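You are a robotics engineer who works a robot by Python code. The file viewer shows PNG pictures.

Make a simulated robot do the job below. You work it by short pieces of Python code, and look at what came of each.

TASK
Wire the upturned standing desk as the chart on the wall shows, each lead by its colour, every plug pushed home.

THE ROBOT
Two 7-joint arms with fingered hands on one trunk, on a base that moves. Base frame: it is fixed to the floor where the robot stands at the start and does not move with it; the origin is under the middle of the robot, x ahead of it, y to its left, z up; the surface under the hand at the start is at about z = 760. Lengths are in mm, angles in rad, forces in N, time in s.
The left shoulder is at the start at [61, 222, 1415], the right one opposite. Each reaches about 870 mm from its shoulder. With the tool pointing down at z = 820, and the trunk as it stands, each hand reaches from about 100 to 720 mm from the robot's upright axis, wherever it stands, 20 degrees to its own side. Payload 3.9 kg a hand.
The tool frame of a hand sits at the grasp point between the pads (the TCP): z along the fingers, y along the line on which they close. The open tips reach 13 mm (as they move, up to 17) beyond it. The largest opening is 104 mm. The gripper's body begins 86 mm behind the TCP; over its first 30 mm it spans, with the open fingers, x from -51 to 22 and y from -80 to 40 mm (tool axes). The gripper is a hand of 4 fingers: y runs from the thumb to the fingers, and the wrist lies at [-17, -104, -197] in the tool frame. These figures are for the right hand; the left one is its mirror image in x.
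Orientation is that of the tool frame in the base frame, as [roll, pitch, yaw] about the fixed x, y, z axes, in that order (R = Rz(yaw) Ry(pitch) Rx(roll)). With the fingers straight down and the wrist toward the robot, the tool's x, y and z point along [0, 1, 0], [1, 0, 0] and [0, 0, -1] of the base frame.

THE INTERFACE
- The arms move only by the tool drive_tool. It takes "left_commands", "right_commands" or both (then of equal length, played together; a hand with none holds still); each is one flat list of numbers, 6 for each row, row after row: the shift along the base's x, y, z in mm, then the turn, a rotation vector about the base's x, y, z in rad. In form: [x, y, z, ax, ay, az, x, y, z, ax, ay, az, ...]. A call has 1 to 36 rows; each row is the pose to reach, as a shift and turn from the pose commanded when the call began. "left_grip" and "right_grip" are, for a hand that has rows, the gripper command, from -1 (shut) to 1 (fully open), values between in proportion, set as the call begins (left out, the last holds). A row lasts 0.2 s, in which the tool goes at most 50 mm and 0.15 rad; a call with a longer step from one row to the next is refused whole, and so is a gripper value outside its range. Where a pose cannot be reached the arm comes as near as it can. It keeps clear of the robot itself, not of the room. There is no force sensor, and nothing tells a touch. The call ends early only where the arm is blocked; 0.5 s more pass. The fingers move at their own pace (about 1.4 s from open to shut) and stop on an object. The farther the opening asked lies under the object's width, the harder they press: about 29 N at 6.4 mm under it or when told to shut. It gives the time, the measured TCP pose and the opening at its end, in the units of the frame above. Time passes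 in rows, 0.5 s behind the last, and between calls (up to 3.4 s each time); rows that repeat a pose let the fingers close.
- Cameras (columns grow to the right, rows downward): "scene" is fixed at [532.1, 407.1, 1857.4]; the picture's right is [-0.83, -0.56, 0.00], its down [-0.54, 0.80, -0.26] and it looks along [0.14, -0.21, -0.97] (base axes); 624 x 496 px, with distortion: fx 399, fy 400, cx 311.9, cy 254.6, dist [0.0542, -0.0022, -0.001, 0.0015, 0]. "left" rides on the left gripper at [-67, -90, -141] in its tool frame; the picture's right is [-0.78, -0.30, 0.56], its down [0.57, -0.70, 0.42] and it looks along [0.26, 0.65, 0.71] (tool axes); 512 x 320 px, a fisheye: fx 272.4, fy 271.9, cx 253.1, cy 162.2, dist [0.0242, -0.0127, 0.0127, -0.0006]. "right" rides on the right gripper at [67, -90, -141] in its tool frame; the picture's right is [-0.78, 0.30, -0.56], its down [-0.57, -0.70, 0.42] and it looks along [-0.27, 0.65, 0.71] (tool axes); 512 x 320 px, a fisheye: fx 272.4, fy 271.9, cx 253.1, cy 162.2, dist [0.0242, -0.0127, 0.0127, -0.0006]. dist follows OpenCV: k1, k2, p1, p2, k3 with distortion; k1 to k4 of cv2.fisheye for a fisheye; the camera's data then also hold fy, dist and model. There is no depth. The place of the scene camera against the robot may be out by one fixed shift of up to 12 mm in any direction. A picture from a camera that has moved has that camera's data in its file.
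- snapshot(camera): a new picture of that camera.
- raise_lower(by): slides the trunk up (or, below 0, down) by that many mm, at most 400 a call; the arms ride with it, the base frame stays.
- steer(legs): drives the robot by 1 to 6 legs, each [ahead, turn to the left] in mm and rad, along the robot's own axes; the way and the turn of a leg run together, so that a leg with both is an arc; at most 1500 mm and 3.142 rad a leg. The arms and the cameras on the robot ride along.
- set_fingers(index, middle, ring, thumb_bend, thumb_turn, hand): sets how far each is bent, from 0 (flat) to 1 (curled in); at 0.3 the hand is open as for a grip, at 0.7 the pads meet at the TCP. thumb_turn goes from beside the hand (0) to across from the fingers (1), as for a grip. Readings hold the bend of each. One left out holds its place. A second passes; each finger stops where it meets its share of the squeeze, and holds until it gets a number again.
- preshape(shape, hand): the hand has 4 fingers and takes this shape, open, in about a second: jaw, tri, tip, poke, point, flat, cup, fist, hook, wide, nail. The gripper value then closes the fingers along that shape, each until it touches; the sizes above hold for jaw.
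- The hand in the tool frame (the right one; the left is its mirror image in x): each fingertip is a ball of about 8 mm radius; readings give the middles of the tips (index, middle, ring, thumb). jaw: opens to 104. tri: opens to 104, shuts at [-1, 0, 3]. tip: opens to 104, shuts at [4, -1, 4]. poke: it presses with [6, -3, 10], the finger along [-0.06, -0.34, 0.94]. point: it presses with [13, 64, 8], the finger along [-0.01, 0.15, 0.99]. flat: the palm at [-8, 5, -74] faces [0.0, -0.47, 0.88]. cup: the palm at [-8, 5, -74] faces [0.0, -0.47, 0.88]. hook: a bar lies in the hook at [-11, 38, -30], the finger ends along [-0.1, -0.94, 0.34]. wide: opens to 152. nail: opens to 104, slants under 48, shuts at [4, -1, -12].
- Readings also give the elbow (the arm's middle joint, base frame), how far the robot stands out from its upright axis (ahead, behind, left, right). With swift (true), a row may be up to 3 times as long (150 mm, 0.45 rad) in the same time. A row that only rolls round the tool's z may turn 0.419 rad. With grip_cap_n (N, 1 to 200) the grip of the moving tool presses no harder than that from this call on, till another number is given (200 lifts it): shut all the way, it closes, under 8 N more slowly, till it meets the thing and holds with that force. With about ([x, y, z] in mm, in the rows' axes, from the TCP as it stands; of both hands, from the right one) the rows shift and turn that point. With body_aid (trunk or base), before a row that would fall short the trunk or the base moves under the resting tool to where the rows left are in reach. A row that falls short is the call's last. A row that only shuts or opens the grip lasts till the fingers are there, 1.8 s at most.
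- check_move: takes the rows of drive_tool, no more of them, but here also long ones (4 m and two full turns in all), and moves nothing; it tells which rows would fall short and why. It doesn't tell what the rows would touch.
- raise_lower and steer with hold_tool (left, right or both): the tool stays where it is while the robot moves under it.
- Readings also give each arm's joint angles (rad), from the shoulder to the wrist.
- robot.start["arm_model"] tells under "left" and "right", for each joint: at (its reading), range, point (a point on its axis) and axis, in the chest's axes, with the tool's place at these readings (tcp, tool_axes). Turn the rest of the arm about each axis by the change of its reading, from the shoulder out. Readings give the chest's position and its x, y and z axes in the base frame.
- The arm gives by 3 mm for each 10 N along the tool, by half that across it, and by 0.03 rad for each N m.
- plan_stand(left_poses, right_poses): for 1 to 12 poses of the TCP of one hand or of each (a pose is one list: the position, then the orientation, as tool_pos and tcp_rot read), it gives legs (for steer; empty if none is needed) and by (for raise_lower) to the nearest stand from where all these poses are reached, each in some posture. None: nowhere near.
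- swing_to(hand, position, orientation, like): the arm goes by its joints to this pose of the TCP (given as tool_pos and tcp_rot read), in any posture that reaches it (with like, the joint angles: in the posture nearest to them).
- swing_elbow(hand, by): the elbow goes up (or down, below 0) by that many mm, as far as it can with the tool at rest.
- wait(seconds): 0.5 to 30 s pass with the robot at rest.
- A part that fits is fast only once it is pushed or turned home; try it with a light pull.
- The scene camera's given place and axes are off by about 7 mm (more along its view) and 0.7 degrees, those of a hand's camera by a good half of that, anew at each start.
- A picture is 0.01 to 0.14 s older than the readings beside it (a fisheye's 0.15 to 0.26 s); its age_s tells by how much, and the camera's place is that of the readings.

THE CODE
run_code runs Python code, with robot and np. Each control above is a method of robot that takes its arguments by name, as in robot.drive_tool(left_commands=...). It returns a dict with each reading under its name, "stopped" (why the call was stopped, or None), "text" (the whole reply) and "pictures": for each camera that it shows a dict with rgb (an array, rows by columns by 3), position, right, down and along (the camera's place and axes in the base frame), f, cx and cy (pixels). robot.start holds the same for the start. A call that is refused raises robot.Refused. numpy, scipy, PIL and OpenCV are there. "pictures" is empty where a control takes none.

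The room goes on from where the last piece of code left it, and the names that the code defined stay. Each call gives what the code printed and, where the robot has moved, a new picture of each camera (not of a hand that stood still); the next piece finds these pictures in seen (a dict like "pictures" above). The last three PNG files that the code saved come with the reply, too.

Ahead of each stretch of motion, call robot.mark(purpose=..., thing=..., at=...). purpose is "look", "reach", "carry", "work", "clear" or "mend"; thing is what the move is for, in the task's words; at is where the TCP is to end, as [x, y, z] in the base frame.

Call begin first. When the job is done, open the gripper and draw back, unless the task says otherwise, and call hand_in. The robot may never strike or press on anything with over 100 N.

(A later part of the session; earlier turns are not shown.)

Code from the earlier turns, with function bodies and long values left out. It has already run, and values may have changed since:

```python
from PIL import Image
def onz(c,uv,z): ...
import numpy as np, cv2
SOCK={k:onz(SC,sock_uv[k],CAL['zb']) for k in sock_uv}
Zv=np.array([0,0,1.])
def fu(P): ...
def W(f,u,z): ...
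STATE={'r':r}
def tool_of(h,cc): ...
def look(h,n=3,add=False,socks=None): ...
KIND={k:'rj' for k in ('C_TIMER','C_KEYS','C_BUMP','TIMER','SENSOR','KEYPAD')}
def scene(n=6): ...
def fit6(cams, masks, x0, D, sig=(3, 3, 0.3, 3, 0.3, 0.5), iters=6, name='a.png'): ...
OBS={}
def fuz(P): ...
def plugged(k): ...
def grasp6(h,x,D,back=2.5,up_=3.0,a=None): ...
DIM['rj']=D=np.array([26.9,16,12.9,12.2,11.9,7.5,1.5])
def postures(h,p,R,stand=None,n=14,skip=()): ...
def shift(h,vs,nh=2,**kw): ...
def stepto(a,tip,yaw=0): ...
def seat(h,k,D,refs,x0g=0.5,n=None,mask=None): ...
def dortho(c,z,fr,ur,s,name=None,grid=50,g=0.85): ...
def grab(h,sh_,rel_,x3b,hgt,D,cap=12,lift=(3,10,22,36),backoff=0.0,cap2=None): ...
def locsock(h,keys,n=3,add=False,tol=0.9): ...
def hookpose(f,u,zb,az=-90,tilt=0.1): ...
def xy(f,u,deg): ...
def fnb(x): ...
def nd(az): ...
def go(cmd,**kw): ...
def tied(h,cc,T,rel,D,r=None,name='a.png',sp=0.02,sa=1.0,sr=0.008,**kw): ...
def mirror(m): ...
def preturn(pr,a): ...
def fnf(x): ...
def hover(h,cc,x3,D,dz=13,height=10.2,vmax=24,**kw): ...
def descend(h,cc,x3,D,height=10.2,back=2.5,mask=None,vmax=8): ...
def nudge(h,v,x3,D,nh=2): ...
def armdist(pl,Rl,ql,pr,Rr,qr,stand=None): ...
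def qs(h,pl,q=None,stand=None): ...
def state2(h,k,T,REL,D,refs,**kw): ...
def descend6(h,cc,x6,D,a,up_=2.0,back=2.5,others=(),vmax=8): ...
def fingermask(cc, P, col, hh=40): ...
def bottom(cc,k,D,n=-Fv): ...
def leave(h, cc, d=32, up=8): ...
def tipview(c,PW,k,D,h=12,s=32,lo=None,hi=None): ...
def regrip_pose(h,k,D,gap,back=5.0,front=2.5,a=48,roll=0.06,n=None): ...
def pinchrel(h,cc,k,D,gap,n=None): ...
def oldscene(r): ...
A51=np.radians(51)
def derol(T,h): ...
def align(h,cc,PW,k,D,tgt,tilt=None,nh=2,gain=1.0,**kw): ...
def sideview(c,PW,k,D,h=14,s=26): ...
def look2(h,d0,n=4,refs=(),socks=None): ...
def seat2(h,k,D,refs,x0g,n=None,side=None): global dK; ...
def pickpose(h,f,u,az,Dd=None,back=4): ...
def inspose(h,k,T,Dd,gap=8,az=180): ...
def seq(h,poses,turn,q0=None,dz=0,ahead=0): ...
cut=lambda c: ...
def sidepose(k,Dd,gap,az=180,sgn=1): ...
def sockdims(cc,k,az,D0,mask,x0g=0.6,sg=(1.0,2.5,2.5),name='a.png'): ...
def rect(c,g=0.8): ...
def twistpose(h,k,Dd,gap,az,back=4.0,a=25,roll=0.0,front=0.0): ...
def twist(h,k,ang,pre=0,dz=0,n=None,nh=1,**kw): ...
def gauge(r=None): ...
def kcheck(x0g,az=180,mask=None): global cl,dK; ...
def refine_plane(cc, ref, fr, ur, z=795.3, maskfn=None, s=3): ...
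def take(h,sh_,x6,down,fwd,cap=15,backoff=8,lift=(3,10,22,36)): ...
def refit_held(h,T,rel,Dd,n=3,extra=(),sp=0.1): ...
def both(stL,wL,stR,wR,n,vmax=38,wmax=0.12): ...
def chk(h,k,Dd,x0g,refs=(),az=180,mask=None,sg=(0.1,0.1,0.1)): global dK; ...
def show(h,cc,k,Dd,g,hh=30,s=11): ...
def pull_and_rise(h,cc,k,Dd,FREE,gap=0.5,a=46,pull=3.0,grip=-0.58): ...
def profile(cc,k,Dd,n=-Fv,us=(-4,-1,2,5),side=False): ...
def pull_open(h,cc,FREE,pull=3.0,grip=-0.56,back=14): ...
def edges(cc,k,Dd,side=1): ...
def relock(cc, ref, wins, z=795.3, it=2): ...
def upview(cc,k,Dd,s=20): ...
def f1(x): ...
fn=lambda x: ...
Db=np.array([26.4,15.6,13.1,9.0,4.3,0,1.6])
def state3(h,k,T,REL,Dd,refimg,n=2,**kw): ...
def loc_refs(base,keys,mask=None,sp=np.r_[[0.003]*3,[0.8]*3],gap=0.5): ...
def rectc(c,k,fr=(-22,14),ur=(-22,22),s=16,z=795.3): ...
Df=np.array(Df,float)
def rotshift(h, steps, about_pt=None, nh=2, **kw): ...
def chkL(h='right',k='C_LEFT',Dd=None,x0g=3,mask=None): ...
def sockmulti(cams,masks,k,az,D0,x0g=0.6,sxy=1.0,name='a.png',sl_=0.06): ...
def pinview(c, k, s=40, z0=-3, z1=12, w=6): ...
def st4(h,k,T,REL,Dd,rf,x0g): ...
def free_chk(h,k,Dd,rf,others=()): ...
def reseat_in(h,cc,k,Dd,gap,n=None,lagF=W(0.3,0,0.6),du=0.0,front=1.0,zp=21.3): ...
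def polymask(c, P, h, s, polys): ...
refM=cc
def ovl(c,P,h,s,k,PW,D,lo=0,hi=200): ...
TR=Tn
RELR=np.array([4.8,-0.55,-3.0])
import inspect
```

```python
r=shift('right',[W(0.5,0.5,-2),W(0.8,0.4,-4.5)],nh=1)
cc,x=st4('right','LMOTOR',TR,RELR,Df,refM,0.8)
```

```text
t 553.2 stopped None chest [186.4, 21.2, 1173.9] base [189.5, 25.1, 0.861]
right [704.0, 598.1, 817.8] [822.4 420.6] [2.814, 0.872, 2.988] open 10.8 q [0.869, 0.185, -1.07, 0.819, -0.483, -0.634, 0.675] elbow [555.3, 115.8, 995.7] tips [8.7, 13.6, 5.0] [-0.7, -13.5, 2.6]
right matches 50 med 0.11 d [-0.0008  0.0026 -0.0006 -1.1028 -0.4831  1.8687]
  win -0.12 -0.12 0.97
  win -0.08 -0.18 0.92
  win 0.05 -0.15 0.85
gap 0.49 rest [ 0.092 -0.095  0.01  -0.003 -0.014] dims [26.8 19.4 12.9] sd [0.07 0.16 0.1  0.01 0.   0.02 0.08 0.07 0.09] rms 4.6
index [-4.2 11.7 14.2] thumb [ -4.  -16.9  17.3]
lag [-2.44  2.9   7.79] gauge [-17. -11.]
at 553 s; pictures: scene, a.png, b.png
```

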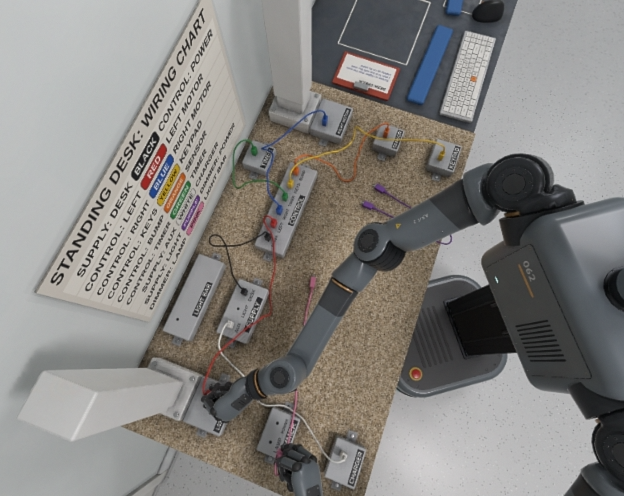

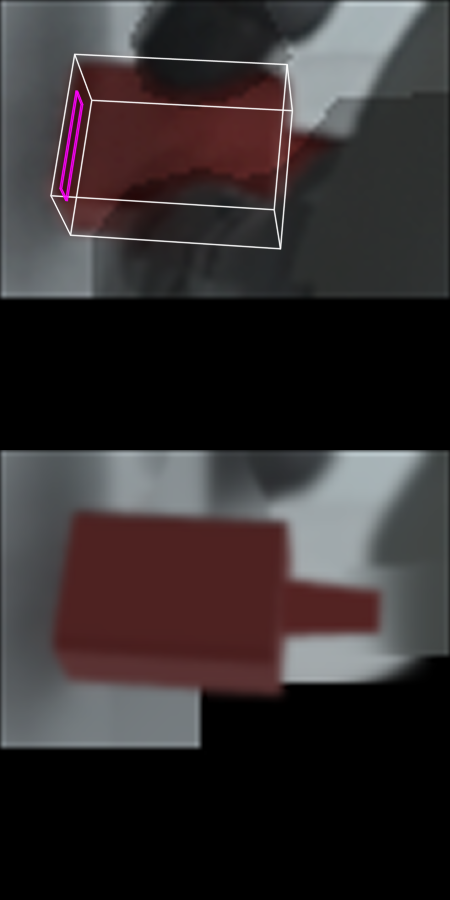

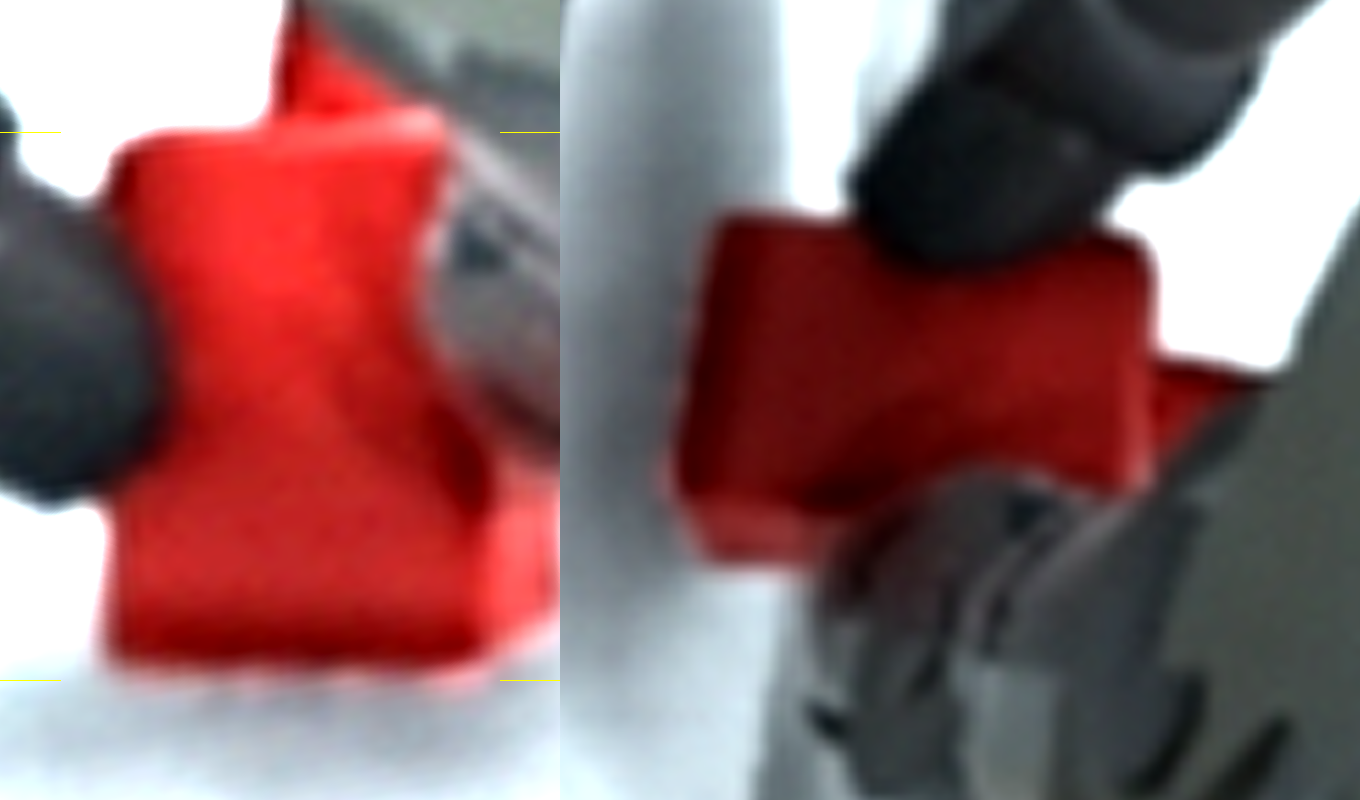

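```python
r=shift('right',[W(0.3,-0.5,-1.5),W(0.5,-0.8,-3)],nh=1)
cc,x=st4('right','LMOTOR',TR,RELR,Df,refM,0.4)
```

```text
t 553.9 stopped None chest [186.0, 20.8, 1173.9] base [189.5, 25.1, 0.861]
right [704.1, 597.9, 817.3] [822.5 420.4] [2.808, 0.873, 2.982] open 11.3 q [0.869, 0.185, -1.07, 0.813, -0.49, -0.628, 0.684] elbow [552.1, 119.7, 996.7] tips [8.7, 13.6, 5.0] [-0.7, -13.5, 2.6]
right matches 52 med 0.1 d [ 0.0011  0.0009 -0.0003 -0.8216 -0.6369  1.5542]
  win -0.15 -0.15 0.96
  win -0.18 -0.18 0.9
  win -0.15 -0.48 0.78
gap 0.5 rest [ 0.01  -0.046  0.019 -0.004 -0.002] dims [26.8 19.3 12.9] sd [0.07 0.16 0.1  0.01 0.   0.02 0.08 0.08 0.09] rms 4.5
index [-4.1 11.7 13.8] thumb [ -3.8 -16.9  16.7]
lag [-2.85  3.67 10.29] gauge [-21. -15.]
at 554 s; pictures: scene, a.png, b.png
```

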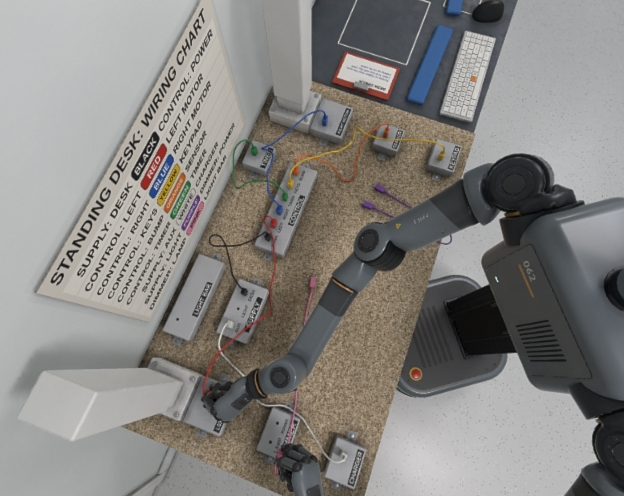

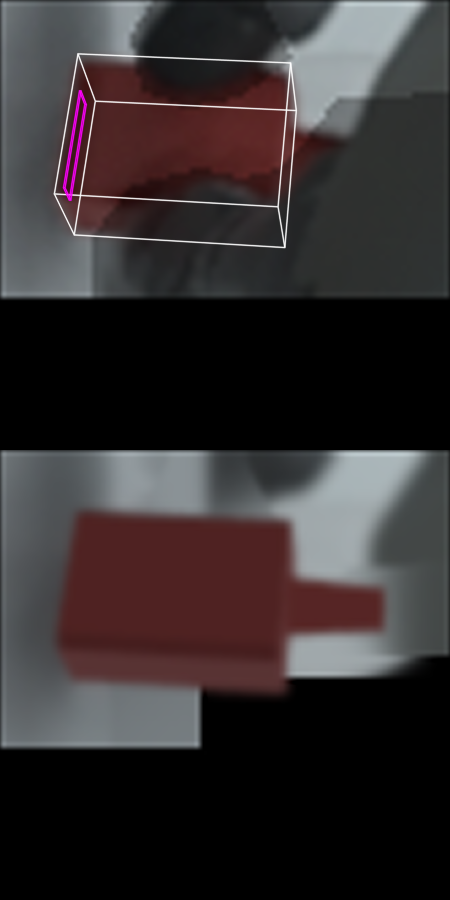

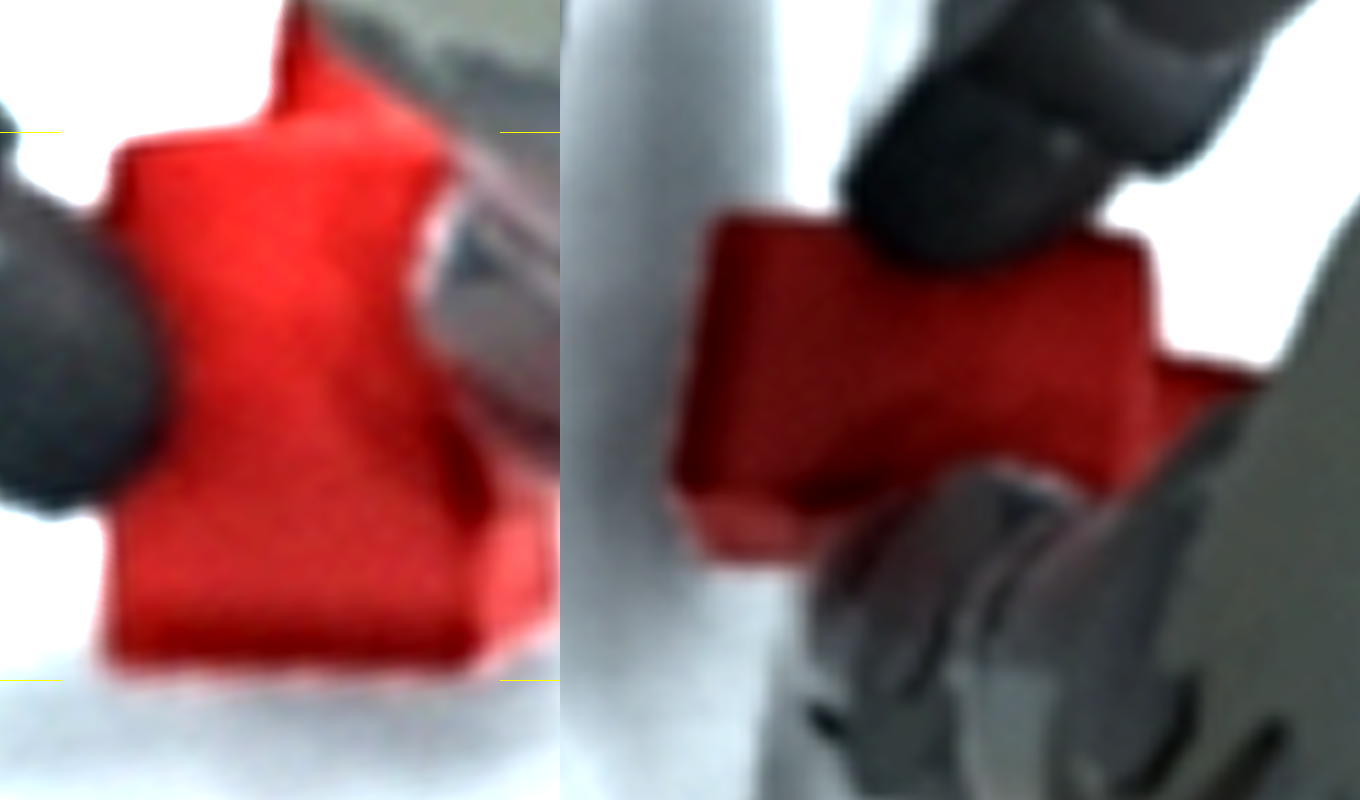

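```python
robot.mark(purpose='work',thing='light pull on the red plug in the left motor',at=(STATE['cmd'][0]+Zv*10).tolist())
p2,R2=tool_of('right',cc);e=p2-STATE['cmd'][0]-W(0.0,1.7,1.7)
shift('right',[e*0.55,e,e+Zv*2.5],nh=1);print('pull gauge',gauge())
cc,x=st4('right','LMOTOR',TR,RELR,Df,refM,0.4)
```

```text
t 554.8 stopped None chest [189.6, 22.5, 1174.6] base [189.5, 25.1, 0.861]
right [704.0, 597.8, 819.1] [822.4 420.3] [2.826, 0.869, 2.996] open 11.4 q [0.866, 0.194, -1.065, 0.845, -0.459, -0.648, 0.644] elbow [558.1, 115.4, 998.3] tips [8.7, 13.6, 5.0] [1.7, -14.4, 2.1]
pull gauge [0. 8.]
right matches 51 med 0.1 d [-0.0018  0.0033 -0.     -2.3175 -0.7657  1.9634]
  win -0.12 -0.12 0.96
  win -0.15 -0.15 0.93
  win 0.12 0.08 0.91
gap 0.39 rest [ 0.159 -0.036  0.005 -0.    -0.006] dims [26.8 19.4 12.9] sd [0.07 0.16 0.09 0.01 0.   0.02 0.08 0.07 0.09] rms 4.6
index [-3.8 12.  15. ] thumb [ -5.6 -16.9  16.5]
lag [0.28 2.04 0.53] gauge [0. 8.]
at 555 s; pictures: scene, a.png, b.png
```

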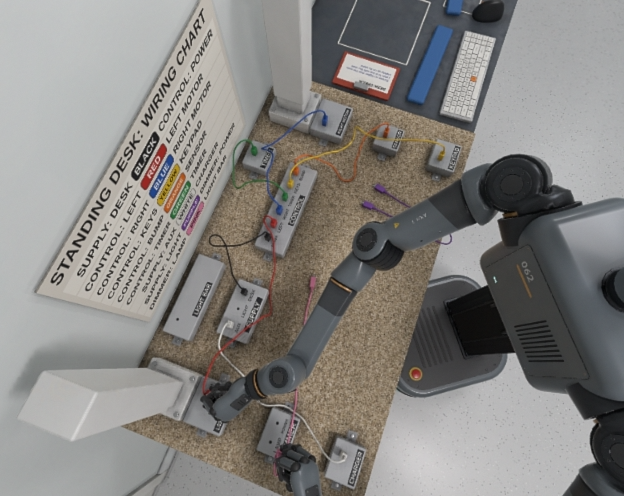

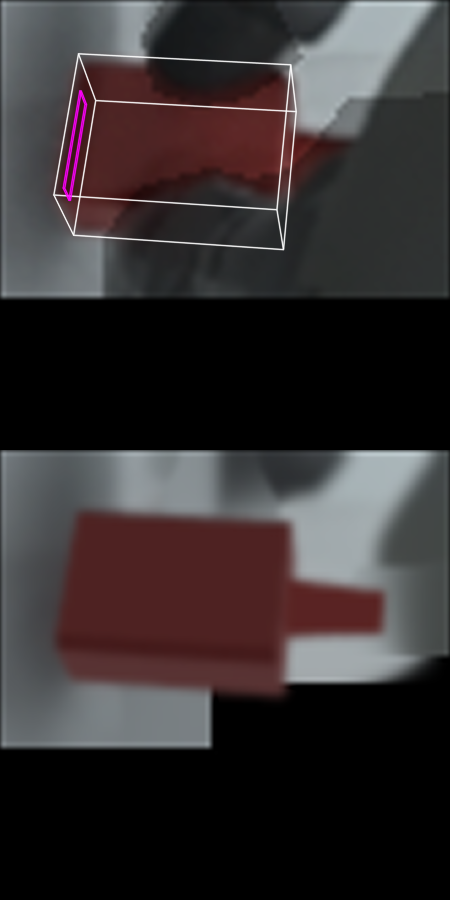

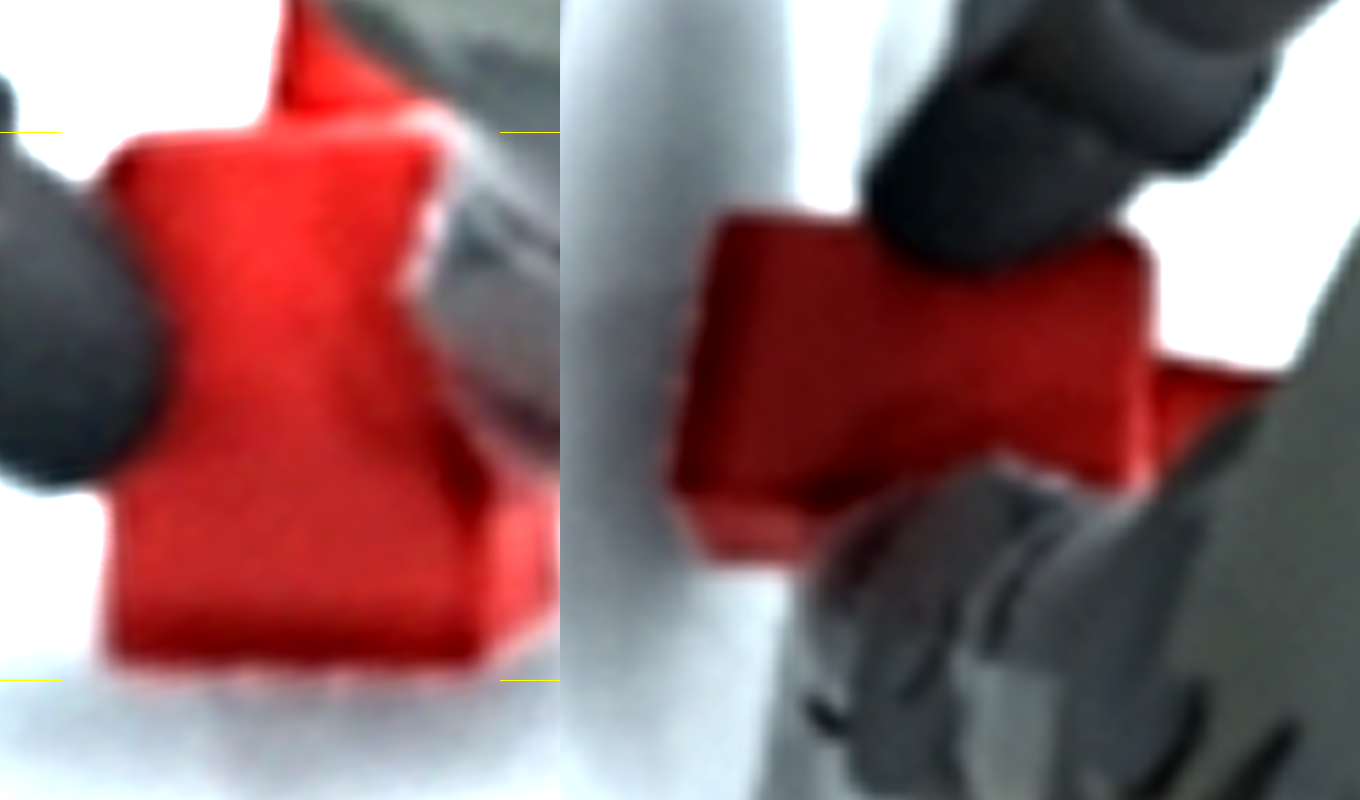

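```python
p2,R2=tool_of('right',cc);v=-R2[:,2]*16
robot.mark(purpose='clear',thing='red plug in the left motor',at=(STATE['cmd'][0]+v).tolist())
r=shift('right',[Zv*0,Zv*0,v*0.5,v],nh=1,right_grip=-0.56)
cc,x=free_chk('right','LMOTOR',Df,refM)
plugged('LMOTOR')
```

```text
t 556.9 stopped None chest [188.8, 22.2, 1176.0] base [189.5, 25.1, 0.861]
right [695.1, 593.4, 828.3] [812.7 418.1] [2.828, 0.87, 2.996] open 23.6 q [0.86, 0.22, -1.086, 0.929, -0.421, -0.709, 0.62] elbow [564.0, 110.2, 999.9] tips [8.6, 19.2, 4.4] [0.4, -20.7, 2.1]
right matches 65 med 0.12 d [-0.0011  0.0027  0.     -1.4145 -2.218   1.4779]
  win 0.02 -0.12 0.97
  win 0.02 -0.18 0.95
  win -0.08 -0.15 0.91
gap 0.41 rest [ 0.065 -0.076 -0.004 -0.006  0.021] dims [26.8 19.5 12.9] sd [0.08 0.15 0.08 0.01 0.   0.02 0.08 0.07 0.09] rms 6.2
index [-14.9  16.1  26.1] thumb [-17.1 -24.7  25.8]
at 557 s; pictures: scene, right, a.png, b.png
```

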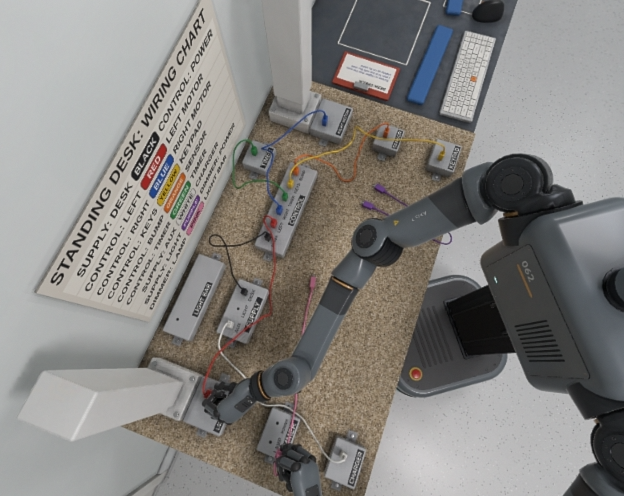

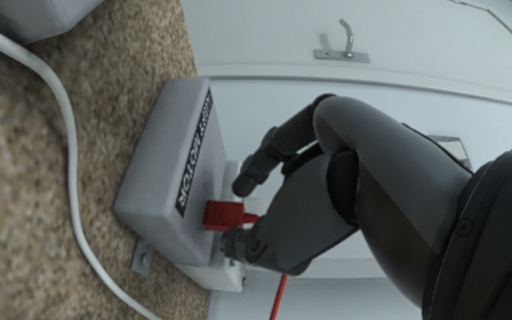

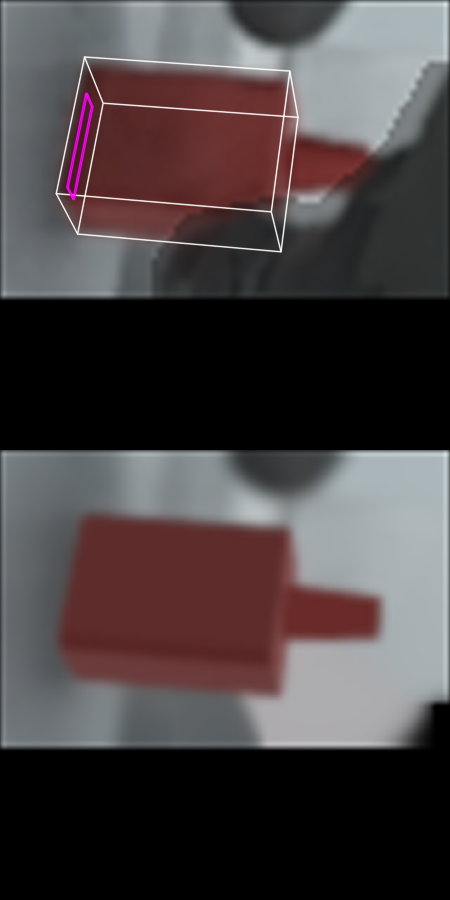

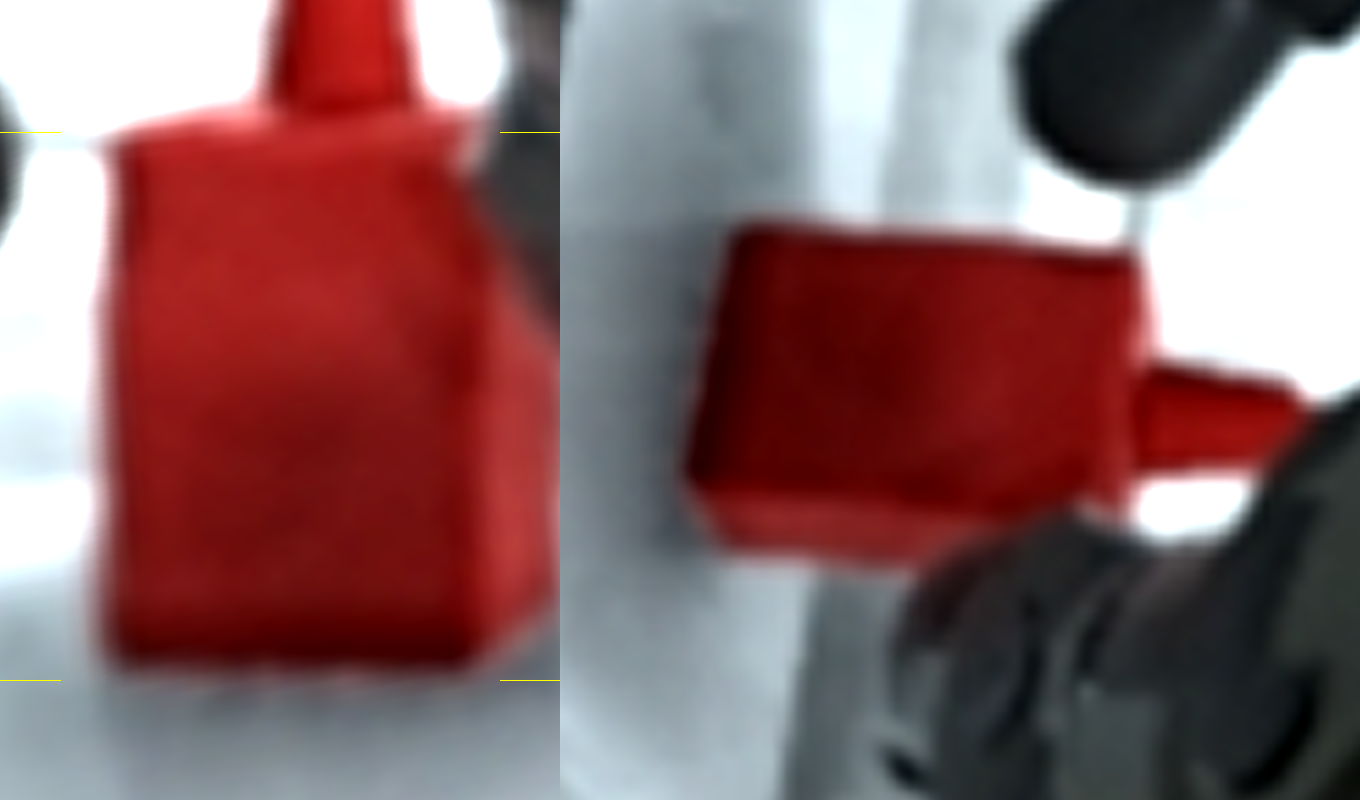

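```python
print(OBS.keys()); print(Db,Df,D,A51)
for k,v in OBS.items(): print(k,np.round(v[0]),np.round(v[1]))
print({k:np.round(fuz(v),1).tolist() for k,v in SOCK.items()},KIND)
```

```text
dict_keys(['CONTROL', 'TIMERBOX', 'RMOTORBOX', 'SENSORBOX', 'KEYPADBOX', 'SUPPLY', 'LIGHTBARBOX', 'LMOTORBOX', 'DIMMER', 'CHARGERBOX', 'RLEG', 'LLEG', 'RPLATE', 'LPLATE', 'WALL', 'DESK', 'P_C_TIMER', 'Q_C_TIMER', 'P_TIMER', 'Q_TIMER', 'P_C_BUMP', 'Q_C_BUMP', 'P_SENSOR', 'Q_SENSOR', 'P_C_RIGHT', 'Q_C_RIGHT', 'P_RMOTOR', 'Q_RMOTOR', 'ORARCH', 'P_S_DESK', 'Q_S_DESK', 'P_C_KEYS', 'Q_C_KEYS', 'P_KEYPAD', 'Q_KEYPAD', 'P_C_POWER', 'Q_C_POWER', 'P_CHARGER', 'Q_CHARGER', 'P_C_LEFT', 'Q_C_LEFT', 'P_S_AUX', 'Q_S_AUX', 'P_LMOTOR', 'Q_LMOTOR'])
[26.4 15.6 13.1  9.   4.3  0.   1.6] [27.  19.4 12.9  9.4 13.6  3.8  1.5] [26.9 16.  12.9 12.2 11.9  7.5  1.5] 0.8901179185171081
CONTROL [ 788. -235.  700.] [876.  35. 795.]
TIMERBOX [ 929. -260.  700.] [1008. -180.  795.]
RMOTORBOX [ 761. -463.  700.] [ 859. -348.  795.]
SENSORBOX [ 598. -447.  700.] [ 673. -366.  795.]
KEYPADBOX [ 427. -433.  700.] [ 500. -353.  795.]
SUPPLY [788. 131. 700.] [876. 283. 795.]
LIGHTBARBOX [929. 106. 700.] [1003.  328.  795.]
LMOTORBOX [758. 393. 700.] [860. 500. 795.]
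DIMMER [601. 391. 700.] [669. 502. 795.]
CHARGERBOX [430. 401. 700.] [502. 496. 795.]
RLEG [ 893. -468.  700.] [ 990. -388. 1260.]
LLEG [885. 408. 700.] [ 998.  503. 1260.]
RPLATE [ 860. -475.  700.] [1020. -345.  806.]
LPLATE [860. 385. 700.] [1025.  510.  806.]
WALL [ 1032. -2000.     0.] [1200. 2000. 2500.]
DESK [  391. -1200.   700.] [1035.  520.  759.]
P_C_TIMER [ 840. -131.  795.] [ 856. -115.  822.]
Q_C_TIMER [ 844. -127.  795.] [ 852. -119.  845.]
P_TIMER [ 975. -230.  795.] [ 991. -214.  822.]
Q_TIMER [ 979. -226.  795.] [ 987. -218.  845.]
P_C_BUMP [ 840. -215.  795.] [ 856. -199.  822.]
Q_C_BUMP [ 844. -211.  795.] [ 852. -203.  845.]
P_SENSOR [ 639. -420.  795.] [ 655. -404.  822.]
Q_SENSOR [ 643. -416.  795.] [ 651. -408.  845.]
P_C_RIGHT [840. -91. 795.] [856. -71. 822.]
Q_C_RIGHT [844. -85. 795.] [852. -77. 845.]
P_RMOTOR [ 820. -397.  795.] [ 836. -377.  822.]
Q_RMOTOR [ 824. -391.  795.] [ 832. -383.  845.]
ORARCH [ 640. -425.  795.] [ 700. -400.  875.]
P_S_DESK [840. 156. 795.] [856. 172. 822.]
Q_S_DESK [844. 160. 795.] [852. 168. 845.]
P_C_KEYS [ 839. -173.  795.] [ 855. -157.  822.]
Q_C_KEYS [ 843. -169.  795.] [ 851. -161.  845.]
P_KEYPAD [ 469. -406.  795.] [ 485. -390.  822.]
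Q_KEYPAD [ 473. -402.  795.] [ 481. -394.  845.]
P_C_POWER [840.  -4. 795.] [856.  12. 822.]
Q_C_POWER [844.  -0. 795.] [852.   8. 845.]
P_CHARGER [469. 427. 795.] [485. 443. 822.]
Q_CHARGER [473. 431. 795.] [481. 439. 845.]
P_C_LEFT [840. -48. 795.] [856. -28. 822.]
Q_C_LEFT [844. -42. 795.] [852. -34. 845.]
P_S_AUX [840. 246. 795.] [856. 262. 822.]
Q_S_AUX [844. 250. 795.] [852. 258. 845.]
P_LMOTOR [820. 415. 795.] [836. 435. 822.]
Q_LMOTOR [824. 421. 795.] [832. 429. 845.]
{'C_POWER': [847.7, 3.7, 795.3], 'C_LEFT': [847.7, -38.4, 795.3], 'C_RIGHT': [847.7, -80.7, 795.3], 'C_TIMER': [847.7, -122.9, 795.3], 'C_KEYS': [847.4, -165.1, 795.3], 'C_BUMP': [847.7, -207.1, 795.3], 'TIMER': [982.7, -221.7, 795.3], 'RMOTOR': [827.5, -387.0, 795.3], 'SENSOR': [647.1, -412.2, 795.3], 'KEYPAD': [476.5, -397.7, 795.3], 'S_DESK': [847.8, 163.9, 795.3], 'S_LIGHT': [848.0, 209.1, 795.3], 'S_AUX': [847.9, 254.3, 795.3], 'LIGHTBAR': [983.3, 289.2, 795.3], 'LMOTOR': [828.0, 425.0, 795.3], 'D_POWER': [647.3, 428.2, 795.3], 'D_LAMP': [647.2, 472.4, 795.3], 'CHARGER': [476.5, 435.4, 795.3]} {'C_TIMER': 'rj', 'C_KEYS': 'rj', 'C_BUMP': 'rj', 'TIMER': 'rj', 'SENSOR': 'rj', 'KEYPAD': 'rj', 'C_LEFT': 'flat', 'C_RIGHT': 'flat', 'LMOTOR': 'flat', 'RMOTOR': 'flat', 'C_POWER': 'round', 'S_DESK': 'round', 'S_LIGHT': 'round', 'S_AUX': 'round', 'LIGHTBAR': 'round', 'D_POWER': 'round', 'D_LAMP': 'round', 'CHARGER': 'round'}
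at 557 s; pictures: none, as the robot has not moved
```

```python
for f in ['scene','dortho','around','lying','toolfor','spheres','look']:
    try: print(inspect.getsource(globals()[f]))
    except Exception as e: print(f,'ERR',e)
cs=scene();cl=look('left',3)
Image.fromarray(cv2.resize(cl['rgb'].astype(np.uint8),None,fx=2.5,fy=2.5,interpolation=cv2.INTER_CUBIC)).save('c.png')
Image.fromarray(cv2.resize(cs['rgb'].astype(np.uint8)[200:496,130:430],None,fx=4,fy=4,interpolation=cv2.INTER_CUBIC)).save('a.png')
```

```text
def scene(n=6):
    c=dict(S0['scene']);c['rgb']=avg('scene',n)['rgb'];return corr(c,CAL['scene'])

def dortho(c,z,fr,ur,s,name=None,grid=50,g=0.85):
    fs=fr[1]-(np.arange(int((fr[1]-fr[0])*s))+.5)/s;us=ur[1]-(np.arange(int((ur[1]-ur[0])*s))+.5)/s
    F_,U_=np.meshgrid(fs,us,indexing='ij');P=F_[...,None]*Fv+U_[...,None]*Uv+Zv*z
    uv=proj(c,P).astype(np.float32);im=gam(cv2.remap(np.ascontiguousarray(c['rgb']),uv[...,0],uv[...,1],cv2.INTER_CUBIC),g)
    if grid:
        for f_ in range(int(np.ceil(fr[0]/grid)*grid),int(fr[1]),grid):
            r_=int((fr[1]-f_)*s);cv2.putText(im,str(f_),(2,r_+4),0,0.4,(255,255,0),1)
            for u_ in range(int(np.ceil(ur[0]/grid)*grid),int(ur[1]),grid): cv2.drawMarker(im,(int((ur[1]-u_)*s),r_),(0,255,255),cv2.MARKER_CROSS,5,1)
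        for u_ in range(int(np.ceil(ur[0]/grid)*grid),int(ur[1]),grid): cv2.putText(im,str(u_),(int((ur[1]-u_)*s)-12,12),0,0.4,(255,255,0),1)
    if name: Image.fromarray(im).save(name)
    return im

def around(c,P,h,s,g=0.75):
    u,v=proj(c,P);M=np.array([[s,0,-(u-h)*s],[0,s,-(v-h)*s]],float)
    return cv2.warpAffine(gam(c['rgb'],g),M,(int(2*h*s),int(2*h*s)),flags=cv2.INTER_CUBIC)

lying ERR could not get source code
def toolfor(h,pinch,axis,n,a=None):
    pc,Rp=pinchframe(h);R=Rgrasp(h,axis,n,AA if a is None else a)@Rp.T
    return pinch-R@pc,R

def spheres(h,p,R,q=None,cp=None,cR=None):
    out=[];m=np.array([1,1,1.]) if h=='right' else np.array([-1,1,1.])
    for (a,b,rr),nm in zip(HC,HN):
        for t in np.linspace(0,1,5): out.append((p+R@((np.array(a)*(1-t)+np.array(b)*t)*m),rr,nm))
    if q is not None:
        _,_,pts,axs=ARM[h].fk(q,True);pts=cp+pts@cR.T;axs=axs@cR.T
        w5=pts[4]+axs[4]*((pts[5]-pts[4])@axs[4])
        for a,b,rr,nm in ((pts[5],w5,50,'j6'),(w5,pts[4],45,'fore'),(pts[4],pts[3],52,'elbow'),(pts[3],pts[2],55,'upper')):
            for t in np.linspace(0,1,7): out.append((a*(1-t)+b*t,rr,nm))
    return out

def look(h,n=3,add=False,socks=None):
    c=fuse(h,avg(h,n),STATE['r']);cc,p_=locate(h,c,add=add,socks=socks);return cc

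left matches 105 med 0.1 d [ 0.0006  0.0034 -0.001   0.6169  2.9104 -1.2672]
at 557 s; pictures: c.png, a.png
```

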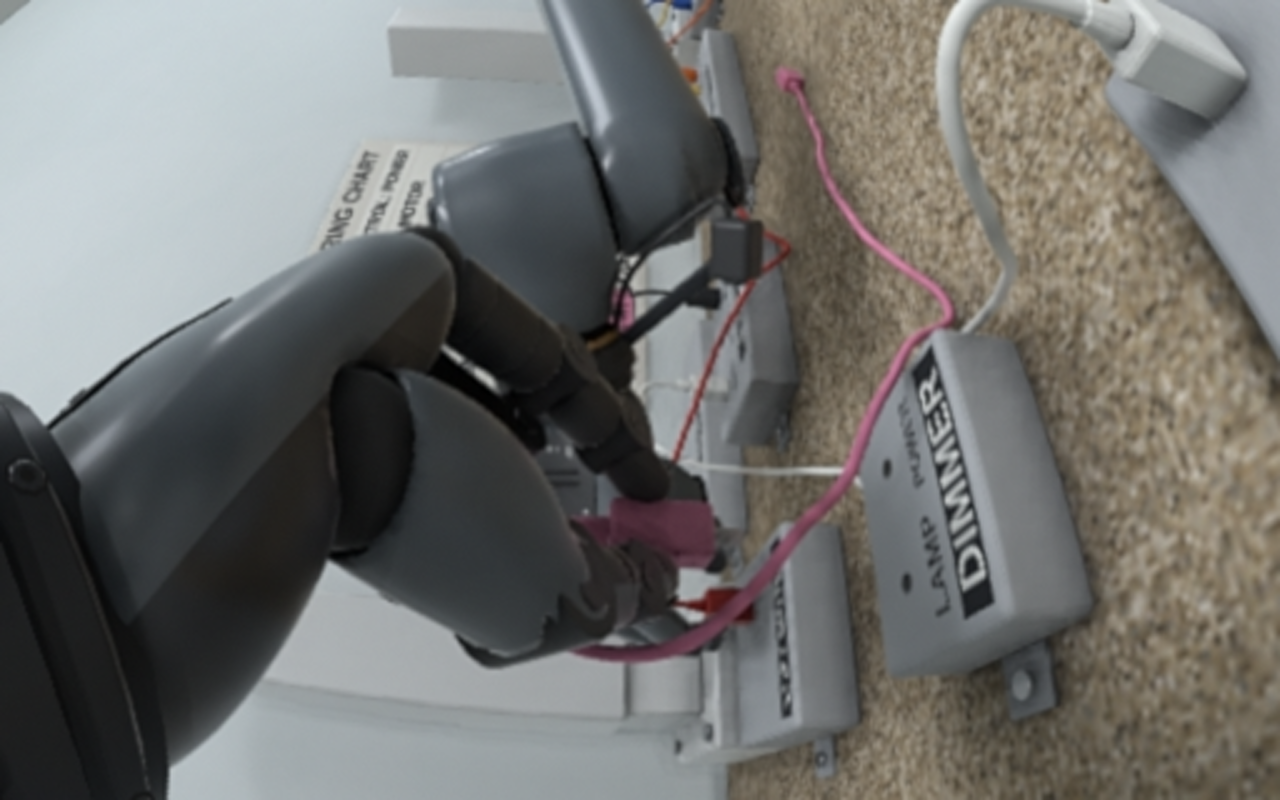

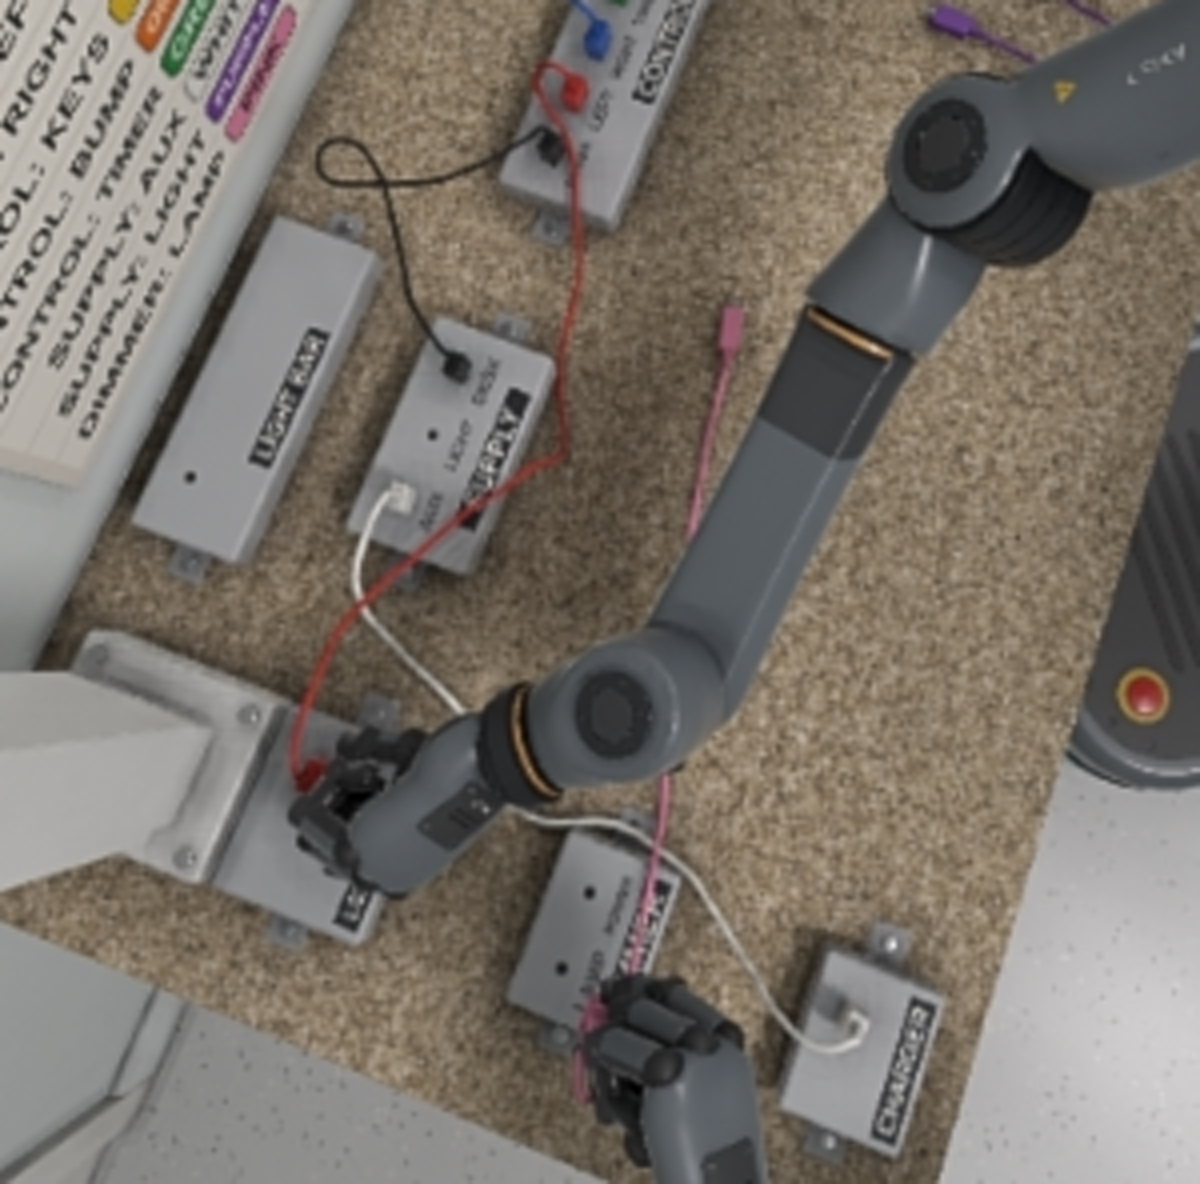

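```python
P0=onz(cs,np.array([130+731/4,200+329/4]),765.5);print(fuz(P0))
x0=np.r_[xy(*fu(P0),-80),0,0,0];print(x0)
xk=fit6([cs,cl],[None,None],x0,Db,sig=(3,3,0.3,0.3,0.03,0.03))
print(fu(np.r_[xk[:2],0]),np.degrees(xk[2]-0.231))
```

```text
[690.48884552  68.64897622 765.5       ]
[656.34426037 225.18530565  -1.1652634    0.           0.           0.        ]
fit [658.03 224.65  -1.08   0.37  -0.02   0.01] sd [0.27 0.35 0.02 0.23 0.02 0.03] rms [8.84, 9.07]
[692.   67.7] -75.05782312476872
at 557 s; pictures: a.png
```

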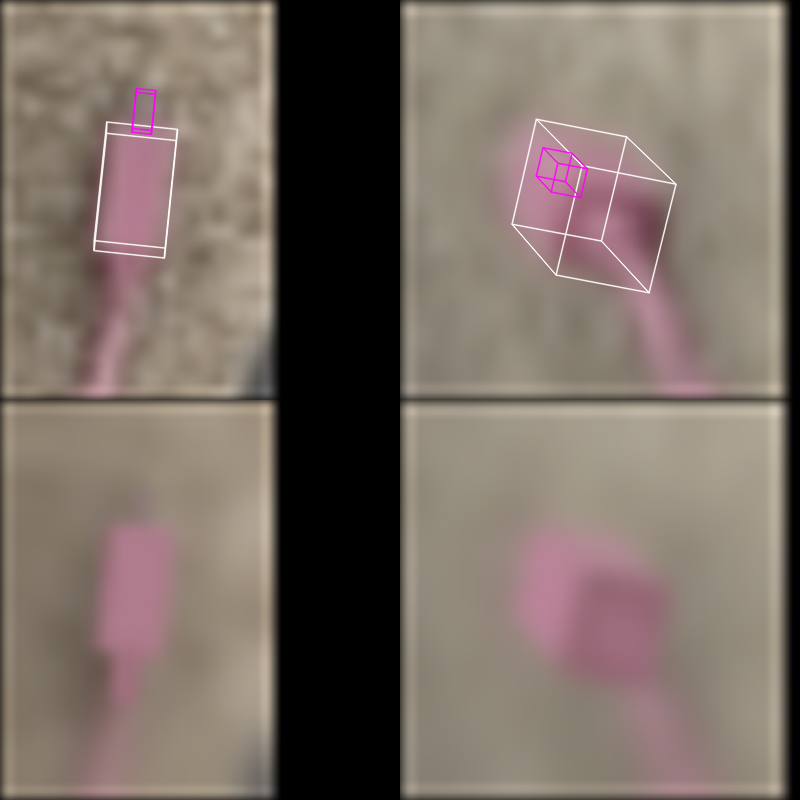

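```python
for a in (A51,np.radians(60),np.radians(70)):
    pg,Rg,Tg=grasp6('right',xk,Db,back=5.5,up_=2.6,a=a)
    print('a',np.degrees(a),np.round(fuz(pg)),'wrist',np.round(fuz(pg+Rg@np.array([-17,-104,-197]))),'cam',np.round(fuz(pg+Rg@np.array([67,-90,-141]))))
    postures('right',pg,Rg,n=16,skip=('DESK',))
print(robot.start['arm_model']['right'])
```

```text
a 51.0 [690.  78. 768.] wrist [763. 222. 923.] cam [755. 120. 931.]
[0.96, 0.56, -1.19, 1.2, 1.6, -1.98, -1.47] [638.0, -83.0, 1050.0] {}
[0.97, 0.57, -1.2, 1.2, 1.62, -1.97, -1.47] [639.0, -82.0, 1052.0] {}
[0.97, 0.57, -1.21, 1.2, 1.62, -1.97, -1.47] [639.0, -82.0, 1053.0] {}
[1.03, 0.59, -1.31, 1.2, 1.71, -1.91, -1.47] [645.0, -78.0, 1068.0] {}
[1.14, 0.6, -1.49, 1.19, 1.85, -1.81, -1.49] [652.0, -67.0, 1093.0] {}
[1.22, 0.59, -1.62, 1.18, 1.96, -1.75, -1.52] [655.0, -56.0, 1111.0] {}
[0.98, 0.52, -1.17, 0.77, -1.72, 1.97, 1.26] [633.0, -69.0, 1050.0] {'Q_S_DESK': ('j6', 27)}
[1.16, 0.55, -1.63, 0.78, -1.29, 1.81, 1.25] [647.0, -55.0, 1088.0] {'Q_S_DESK': ('j6', 28)}
[1.31, 0.53, -2.02, 0.8, -0.95, 1.68, 1.2] [649.0, -35.0, 1120.0] {'Q_S_DESK': ('j6', 29)}
[1.32, 0.53, -2.03, 0.8, -0.94, 1.68, 1.2] [649.0, -35.0, 1121.0] {'Q_S_DESK': ('j6', 30)}
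[1.41, 0.48, -2.27, 0.83, -0.72, 1.61, 1.14] [646.0, -18.0, 1140.0] {'Q_S_DESK': ('j6', 32)}
a 59.99999999999999 [690.  78. 769.] wrist [770. 197. 941.] cam [762.  96. 933.]
[0.88, 0.65, -1.07, 1.33, 1.58, -1.93, -1.52] [641.0, -115.0, 1044.0] {}
[0.88, 0.65, -1.07, 1.33, 1.59, -1.93, -1.52] [641.0, -115.0, 1044.0] {}
[0.88, 0.65, -1.08, 1.33, 1.59, -1.93, -1.52] [641.0, -115.0, 1044.0] {}
[0.89, 0.65, -1.08, 1.33, 1.59, -1.93, -1.52] [642.0, -115.0, 1046.0] {}
[0.91, 0.66, -1.12, 1.33, 1.62, -1.91, -1.52] [645.0, -114.0, 1052.0] {}
[1.0, 0.65, -1.28, 0.91, -1.51, 1.84, 1.22] [650.0, -98.0, 1067.0] {'Q_S_DESK': ('j6', 34)}
[1.14, 0.67, -1.6, 0.93, -1.25, 1.72, 1.2] [660.0, -86.0, 1099.0] {'Q_S_DESK': ('j6', 35)}
[1.27, 0.66, -1.87, 0.94, -1.01, 1.61, 1.16] [663.0, -71.0, 1126.0] {'Q_S_DESK': ('j6', 37)}
[1.28, 0.66, -1.89, 0.94, -1.0, 1.61, 1.16] [664.0, -70.0, 1128.0] {'Q_S_DESK': ('j6', 37)}
[1.33, 0.65, -1.99, 0.95, -0.92, 1.57, 1.14] [664.0, -64.0, 1137.0] {'Q_S_DESK': ('j6', 38)}
a 70.0 [690.  78. 770.] wrist [778. 167. 955.] cam [769.  68. 932.]
[0.77, 0.71, -0.93, 1.45, 1.56, -1.9, -1.6] [637.0, -147.0, 1033.0] {}
[0.79, 0.72, -0.95, 1.45, 1.58, -1.88, -1.6] [639.0, -147.0, 1037.0] {}
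[0.88, 0.77, -1.1, 1.45, 1.69, -1.79, -1.61] [652.0, -145.0, 1062.0] {}
[0.89, 0.78, -1.11, 1.45, 1.7, -1.78, -1.61] [653.0, -145.0, 1064.0] {}
[0.86, 0.72, -1.04, 1.04, -1.6, 1.83, 1.15] [646.0, -135.0, 1049.0] {}
[1.01, 0.78, -1.35, 1.05, -1.35, 1.7, 1.14] [661.0, -128.0, 1084.0] {}
[1.35, 0.77, -2.01, 1.09, -0.84, 1.44, 1.03] [673.0, -92.0, 1156.0] {}
[1.39, 0.76, -2.08, 1.1, -0.78, 1.42, 1.0] [673.0, -86.0, 1164.0] {}
{'at': [0.05027, 0.24155, -0.51191, 1.8792, -0.11659, -1.25419, 0.60196], 'range': [[-1.15192, 2.96706], [-0.40143, 2.56563], [-2.56563, 2.56563], [0.03491, 2.51327], [-2.86234, 2.86234], [-2.00713, 2.00713], [-3.00197, 3.00197]], 'point': [[69.9, -153.6, 0.1], [70.9, -223.1, 0.1], [75.3, -243.8, -84.0], [111.3, -277.6, -282.6], [209.3, -221.3, -286.5], [425.6, -147.4, -213.9], [458.7, -147.4, -257.9]], 'axis': [[0.0, -0.9554, 0.2955], [-0.9987, -0.0149, -0.0481], [0.0503, -0.2388, -0.9698], [0.4917, -0.8392, 0.2321], [0.8131, 0.5379, 0.2226], [0.4521, -0.8243, 0.3407], [0.6017, -0.0001, -0.7987]], 'slides': [False, False, False, False, False, False, False], 'tcp': [530.0, -130.6, -410.5], 'tool_axes': [[0.0002, 1.0, 0.0], [1.0, -0.0002, -0.0001], [-0.0001, 0.0, -1.0]]}
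at 557 s; pictures: none, as the robot has not moved
```

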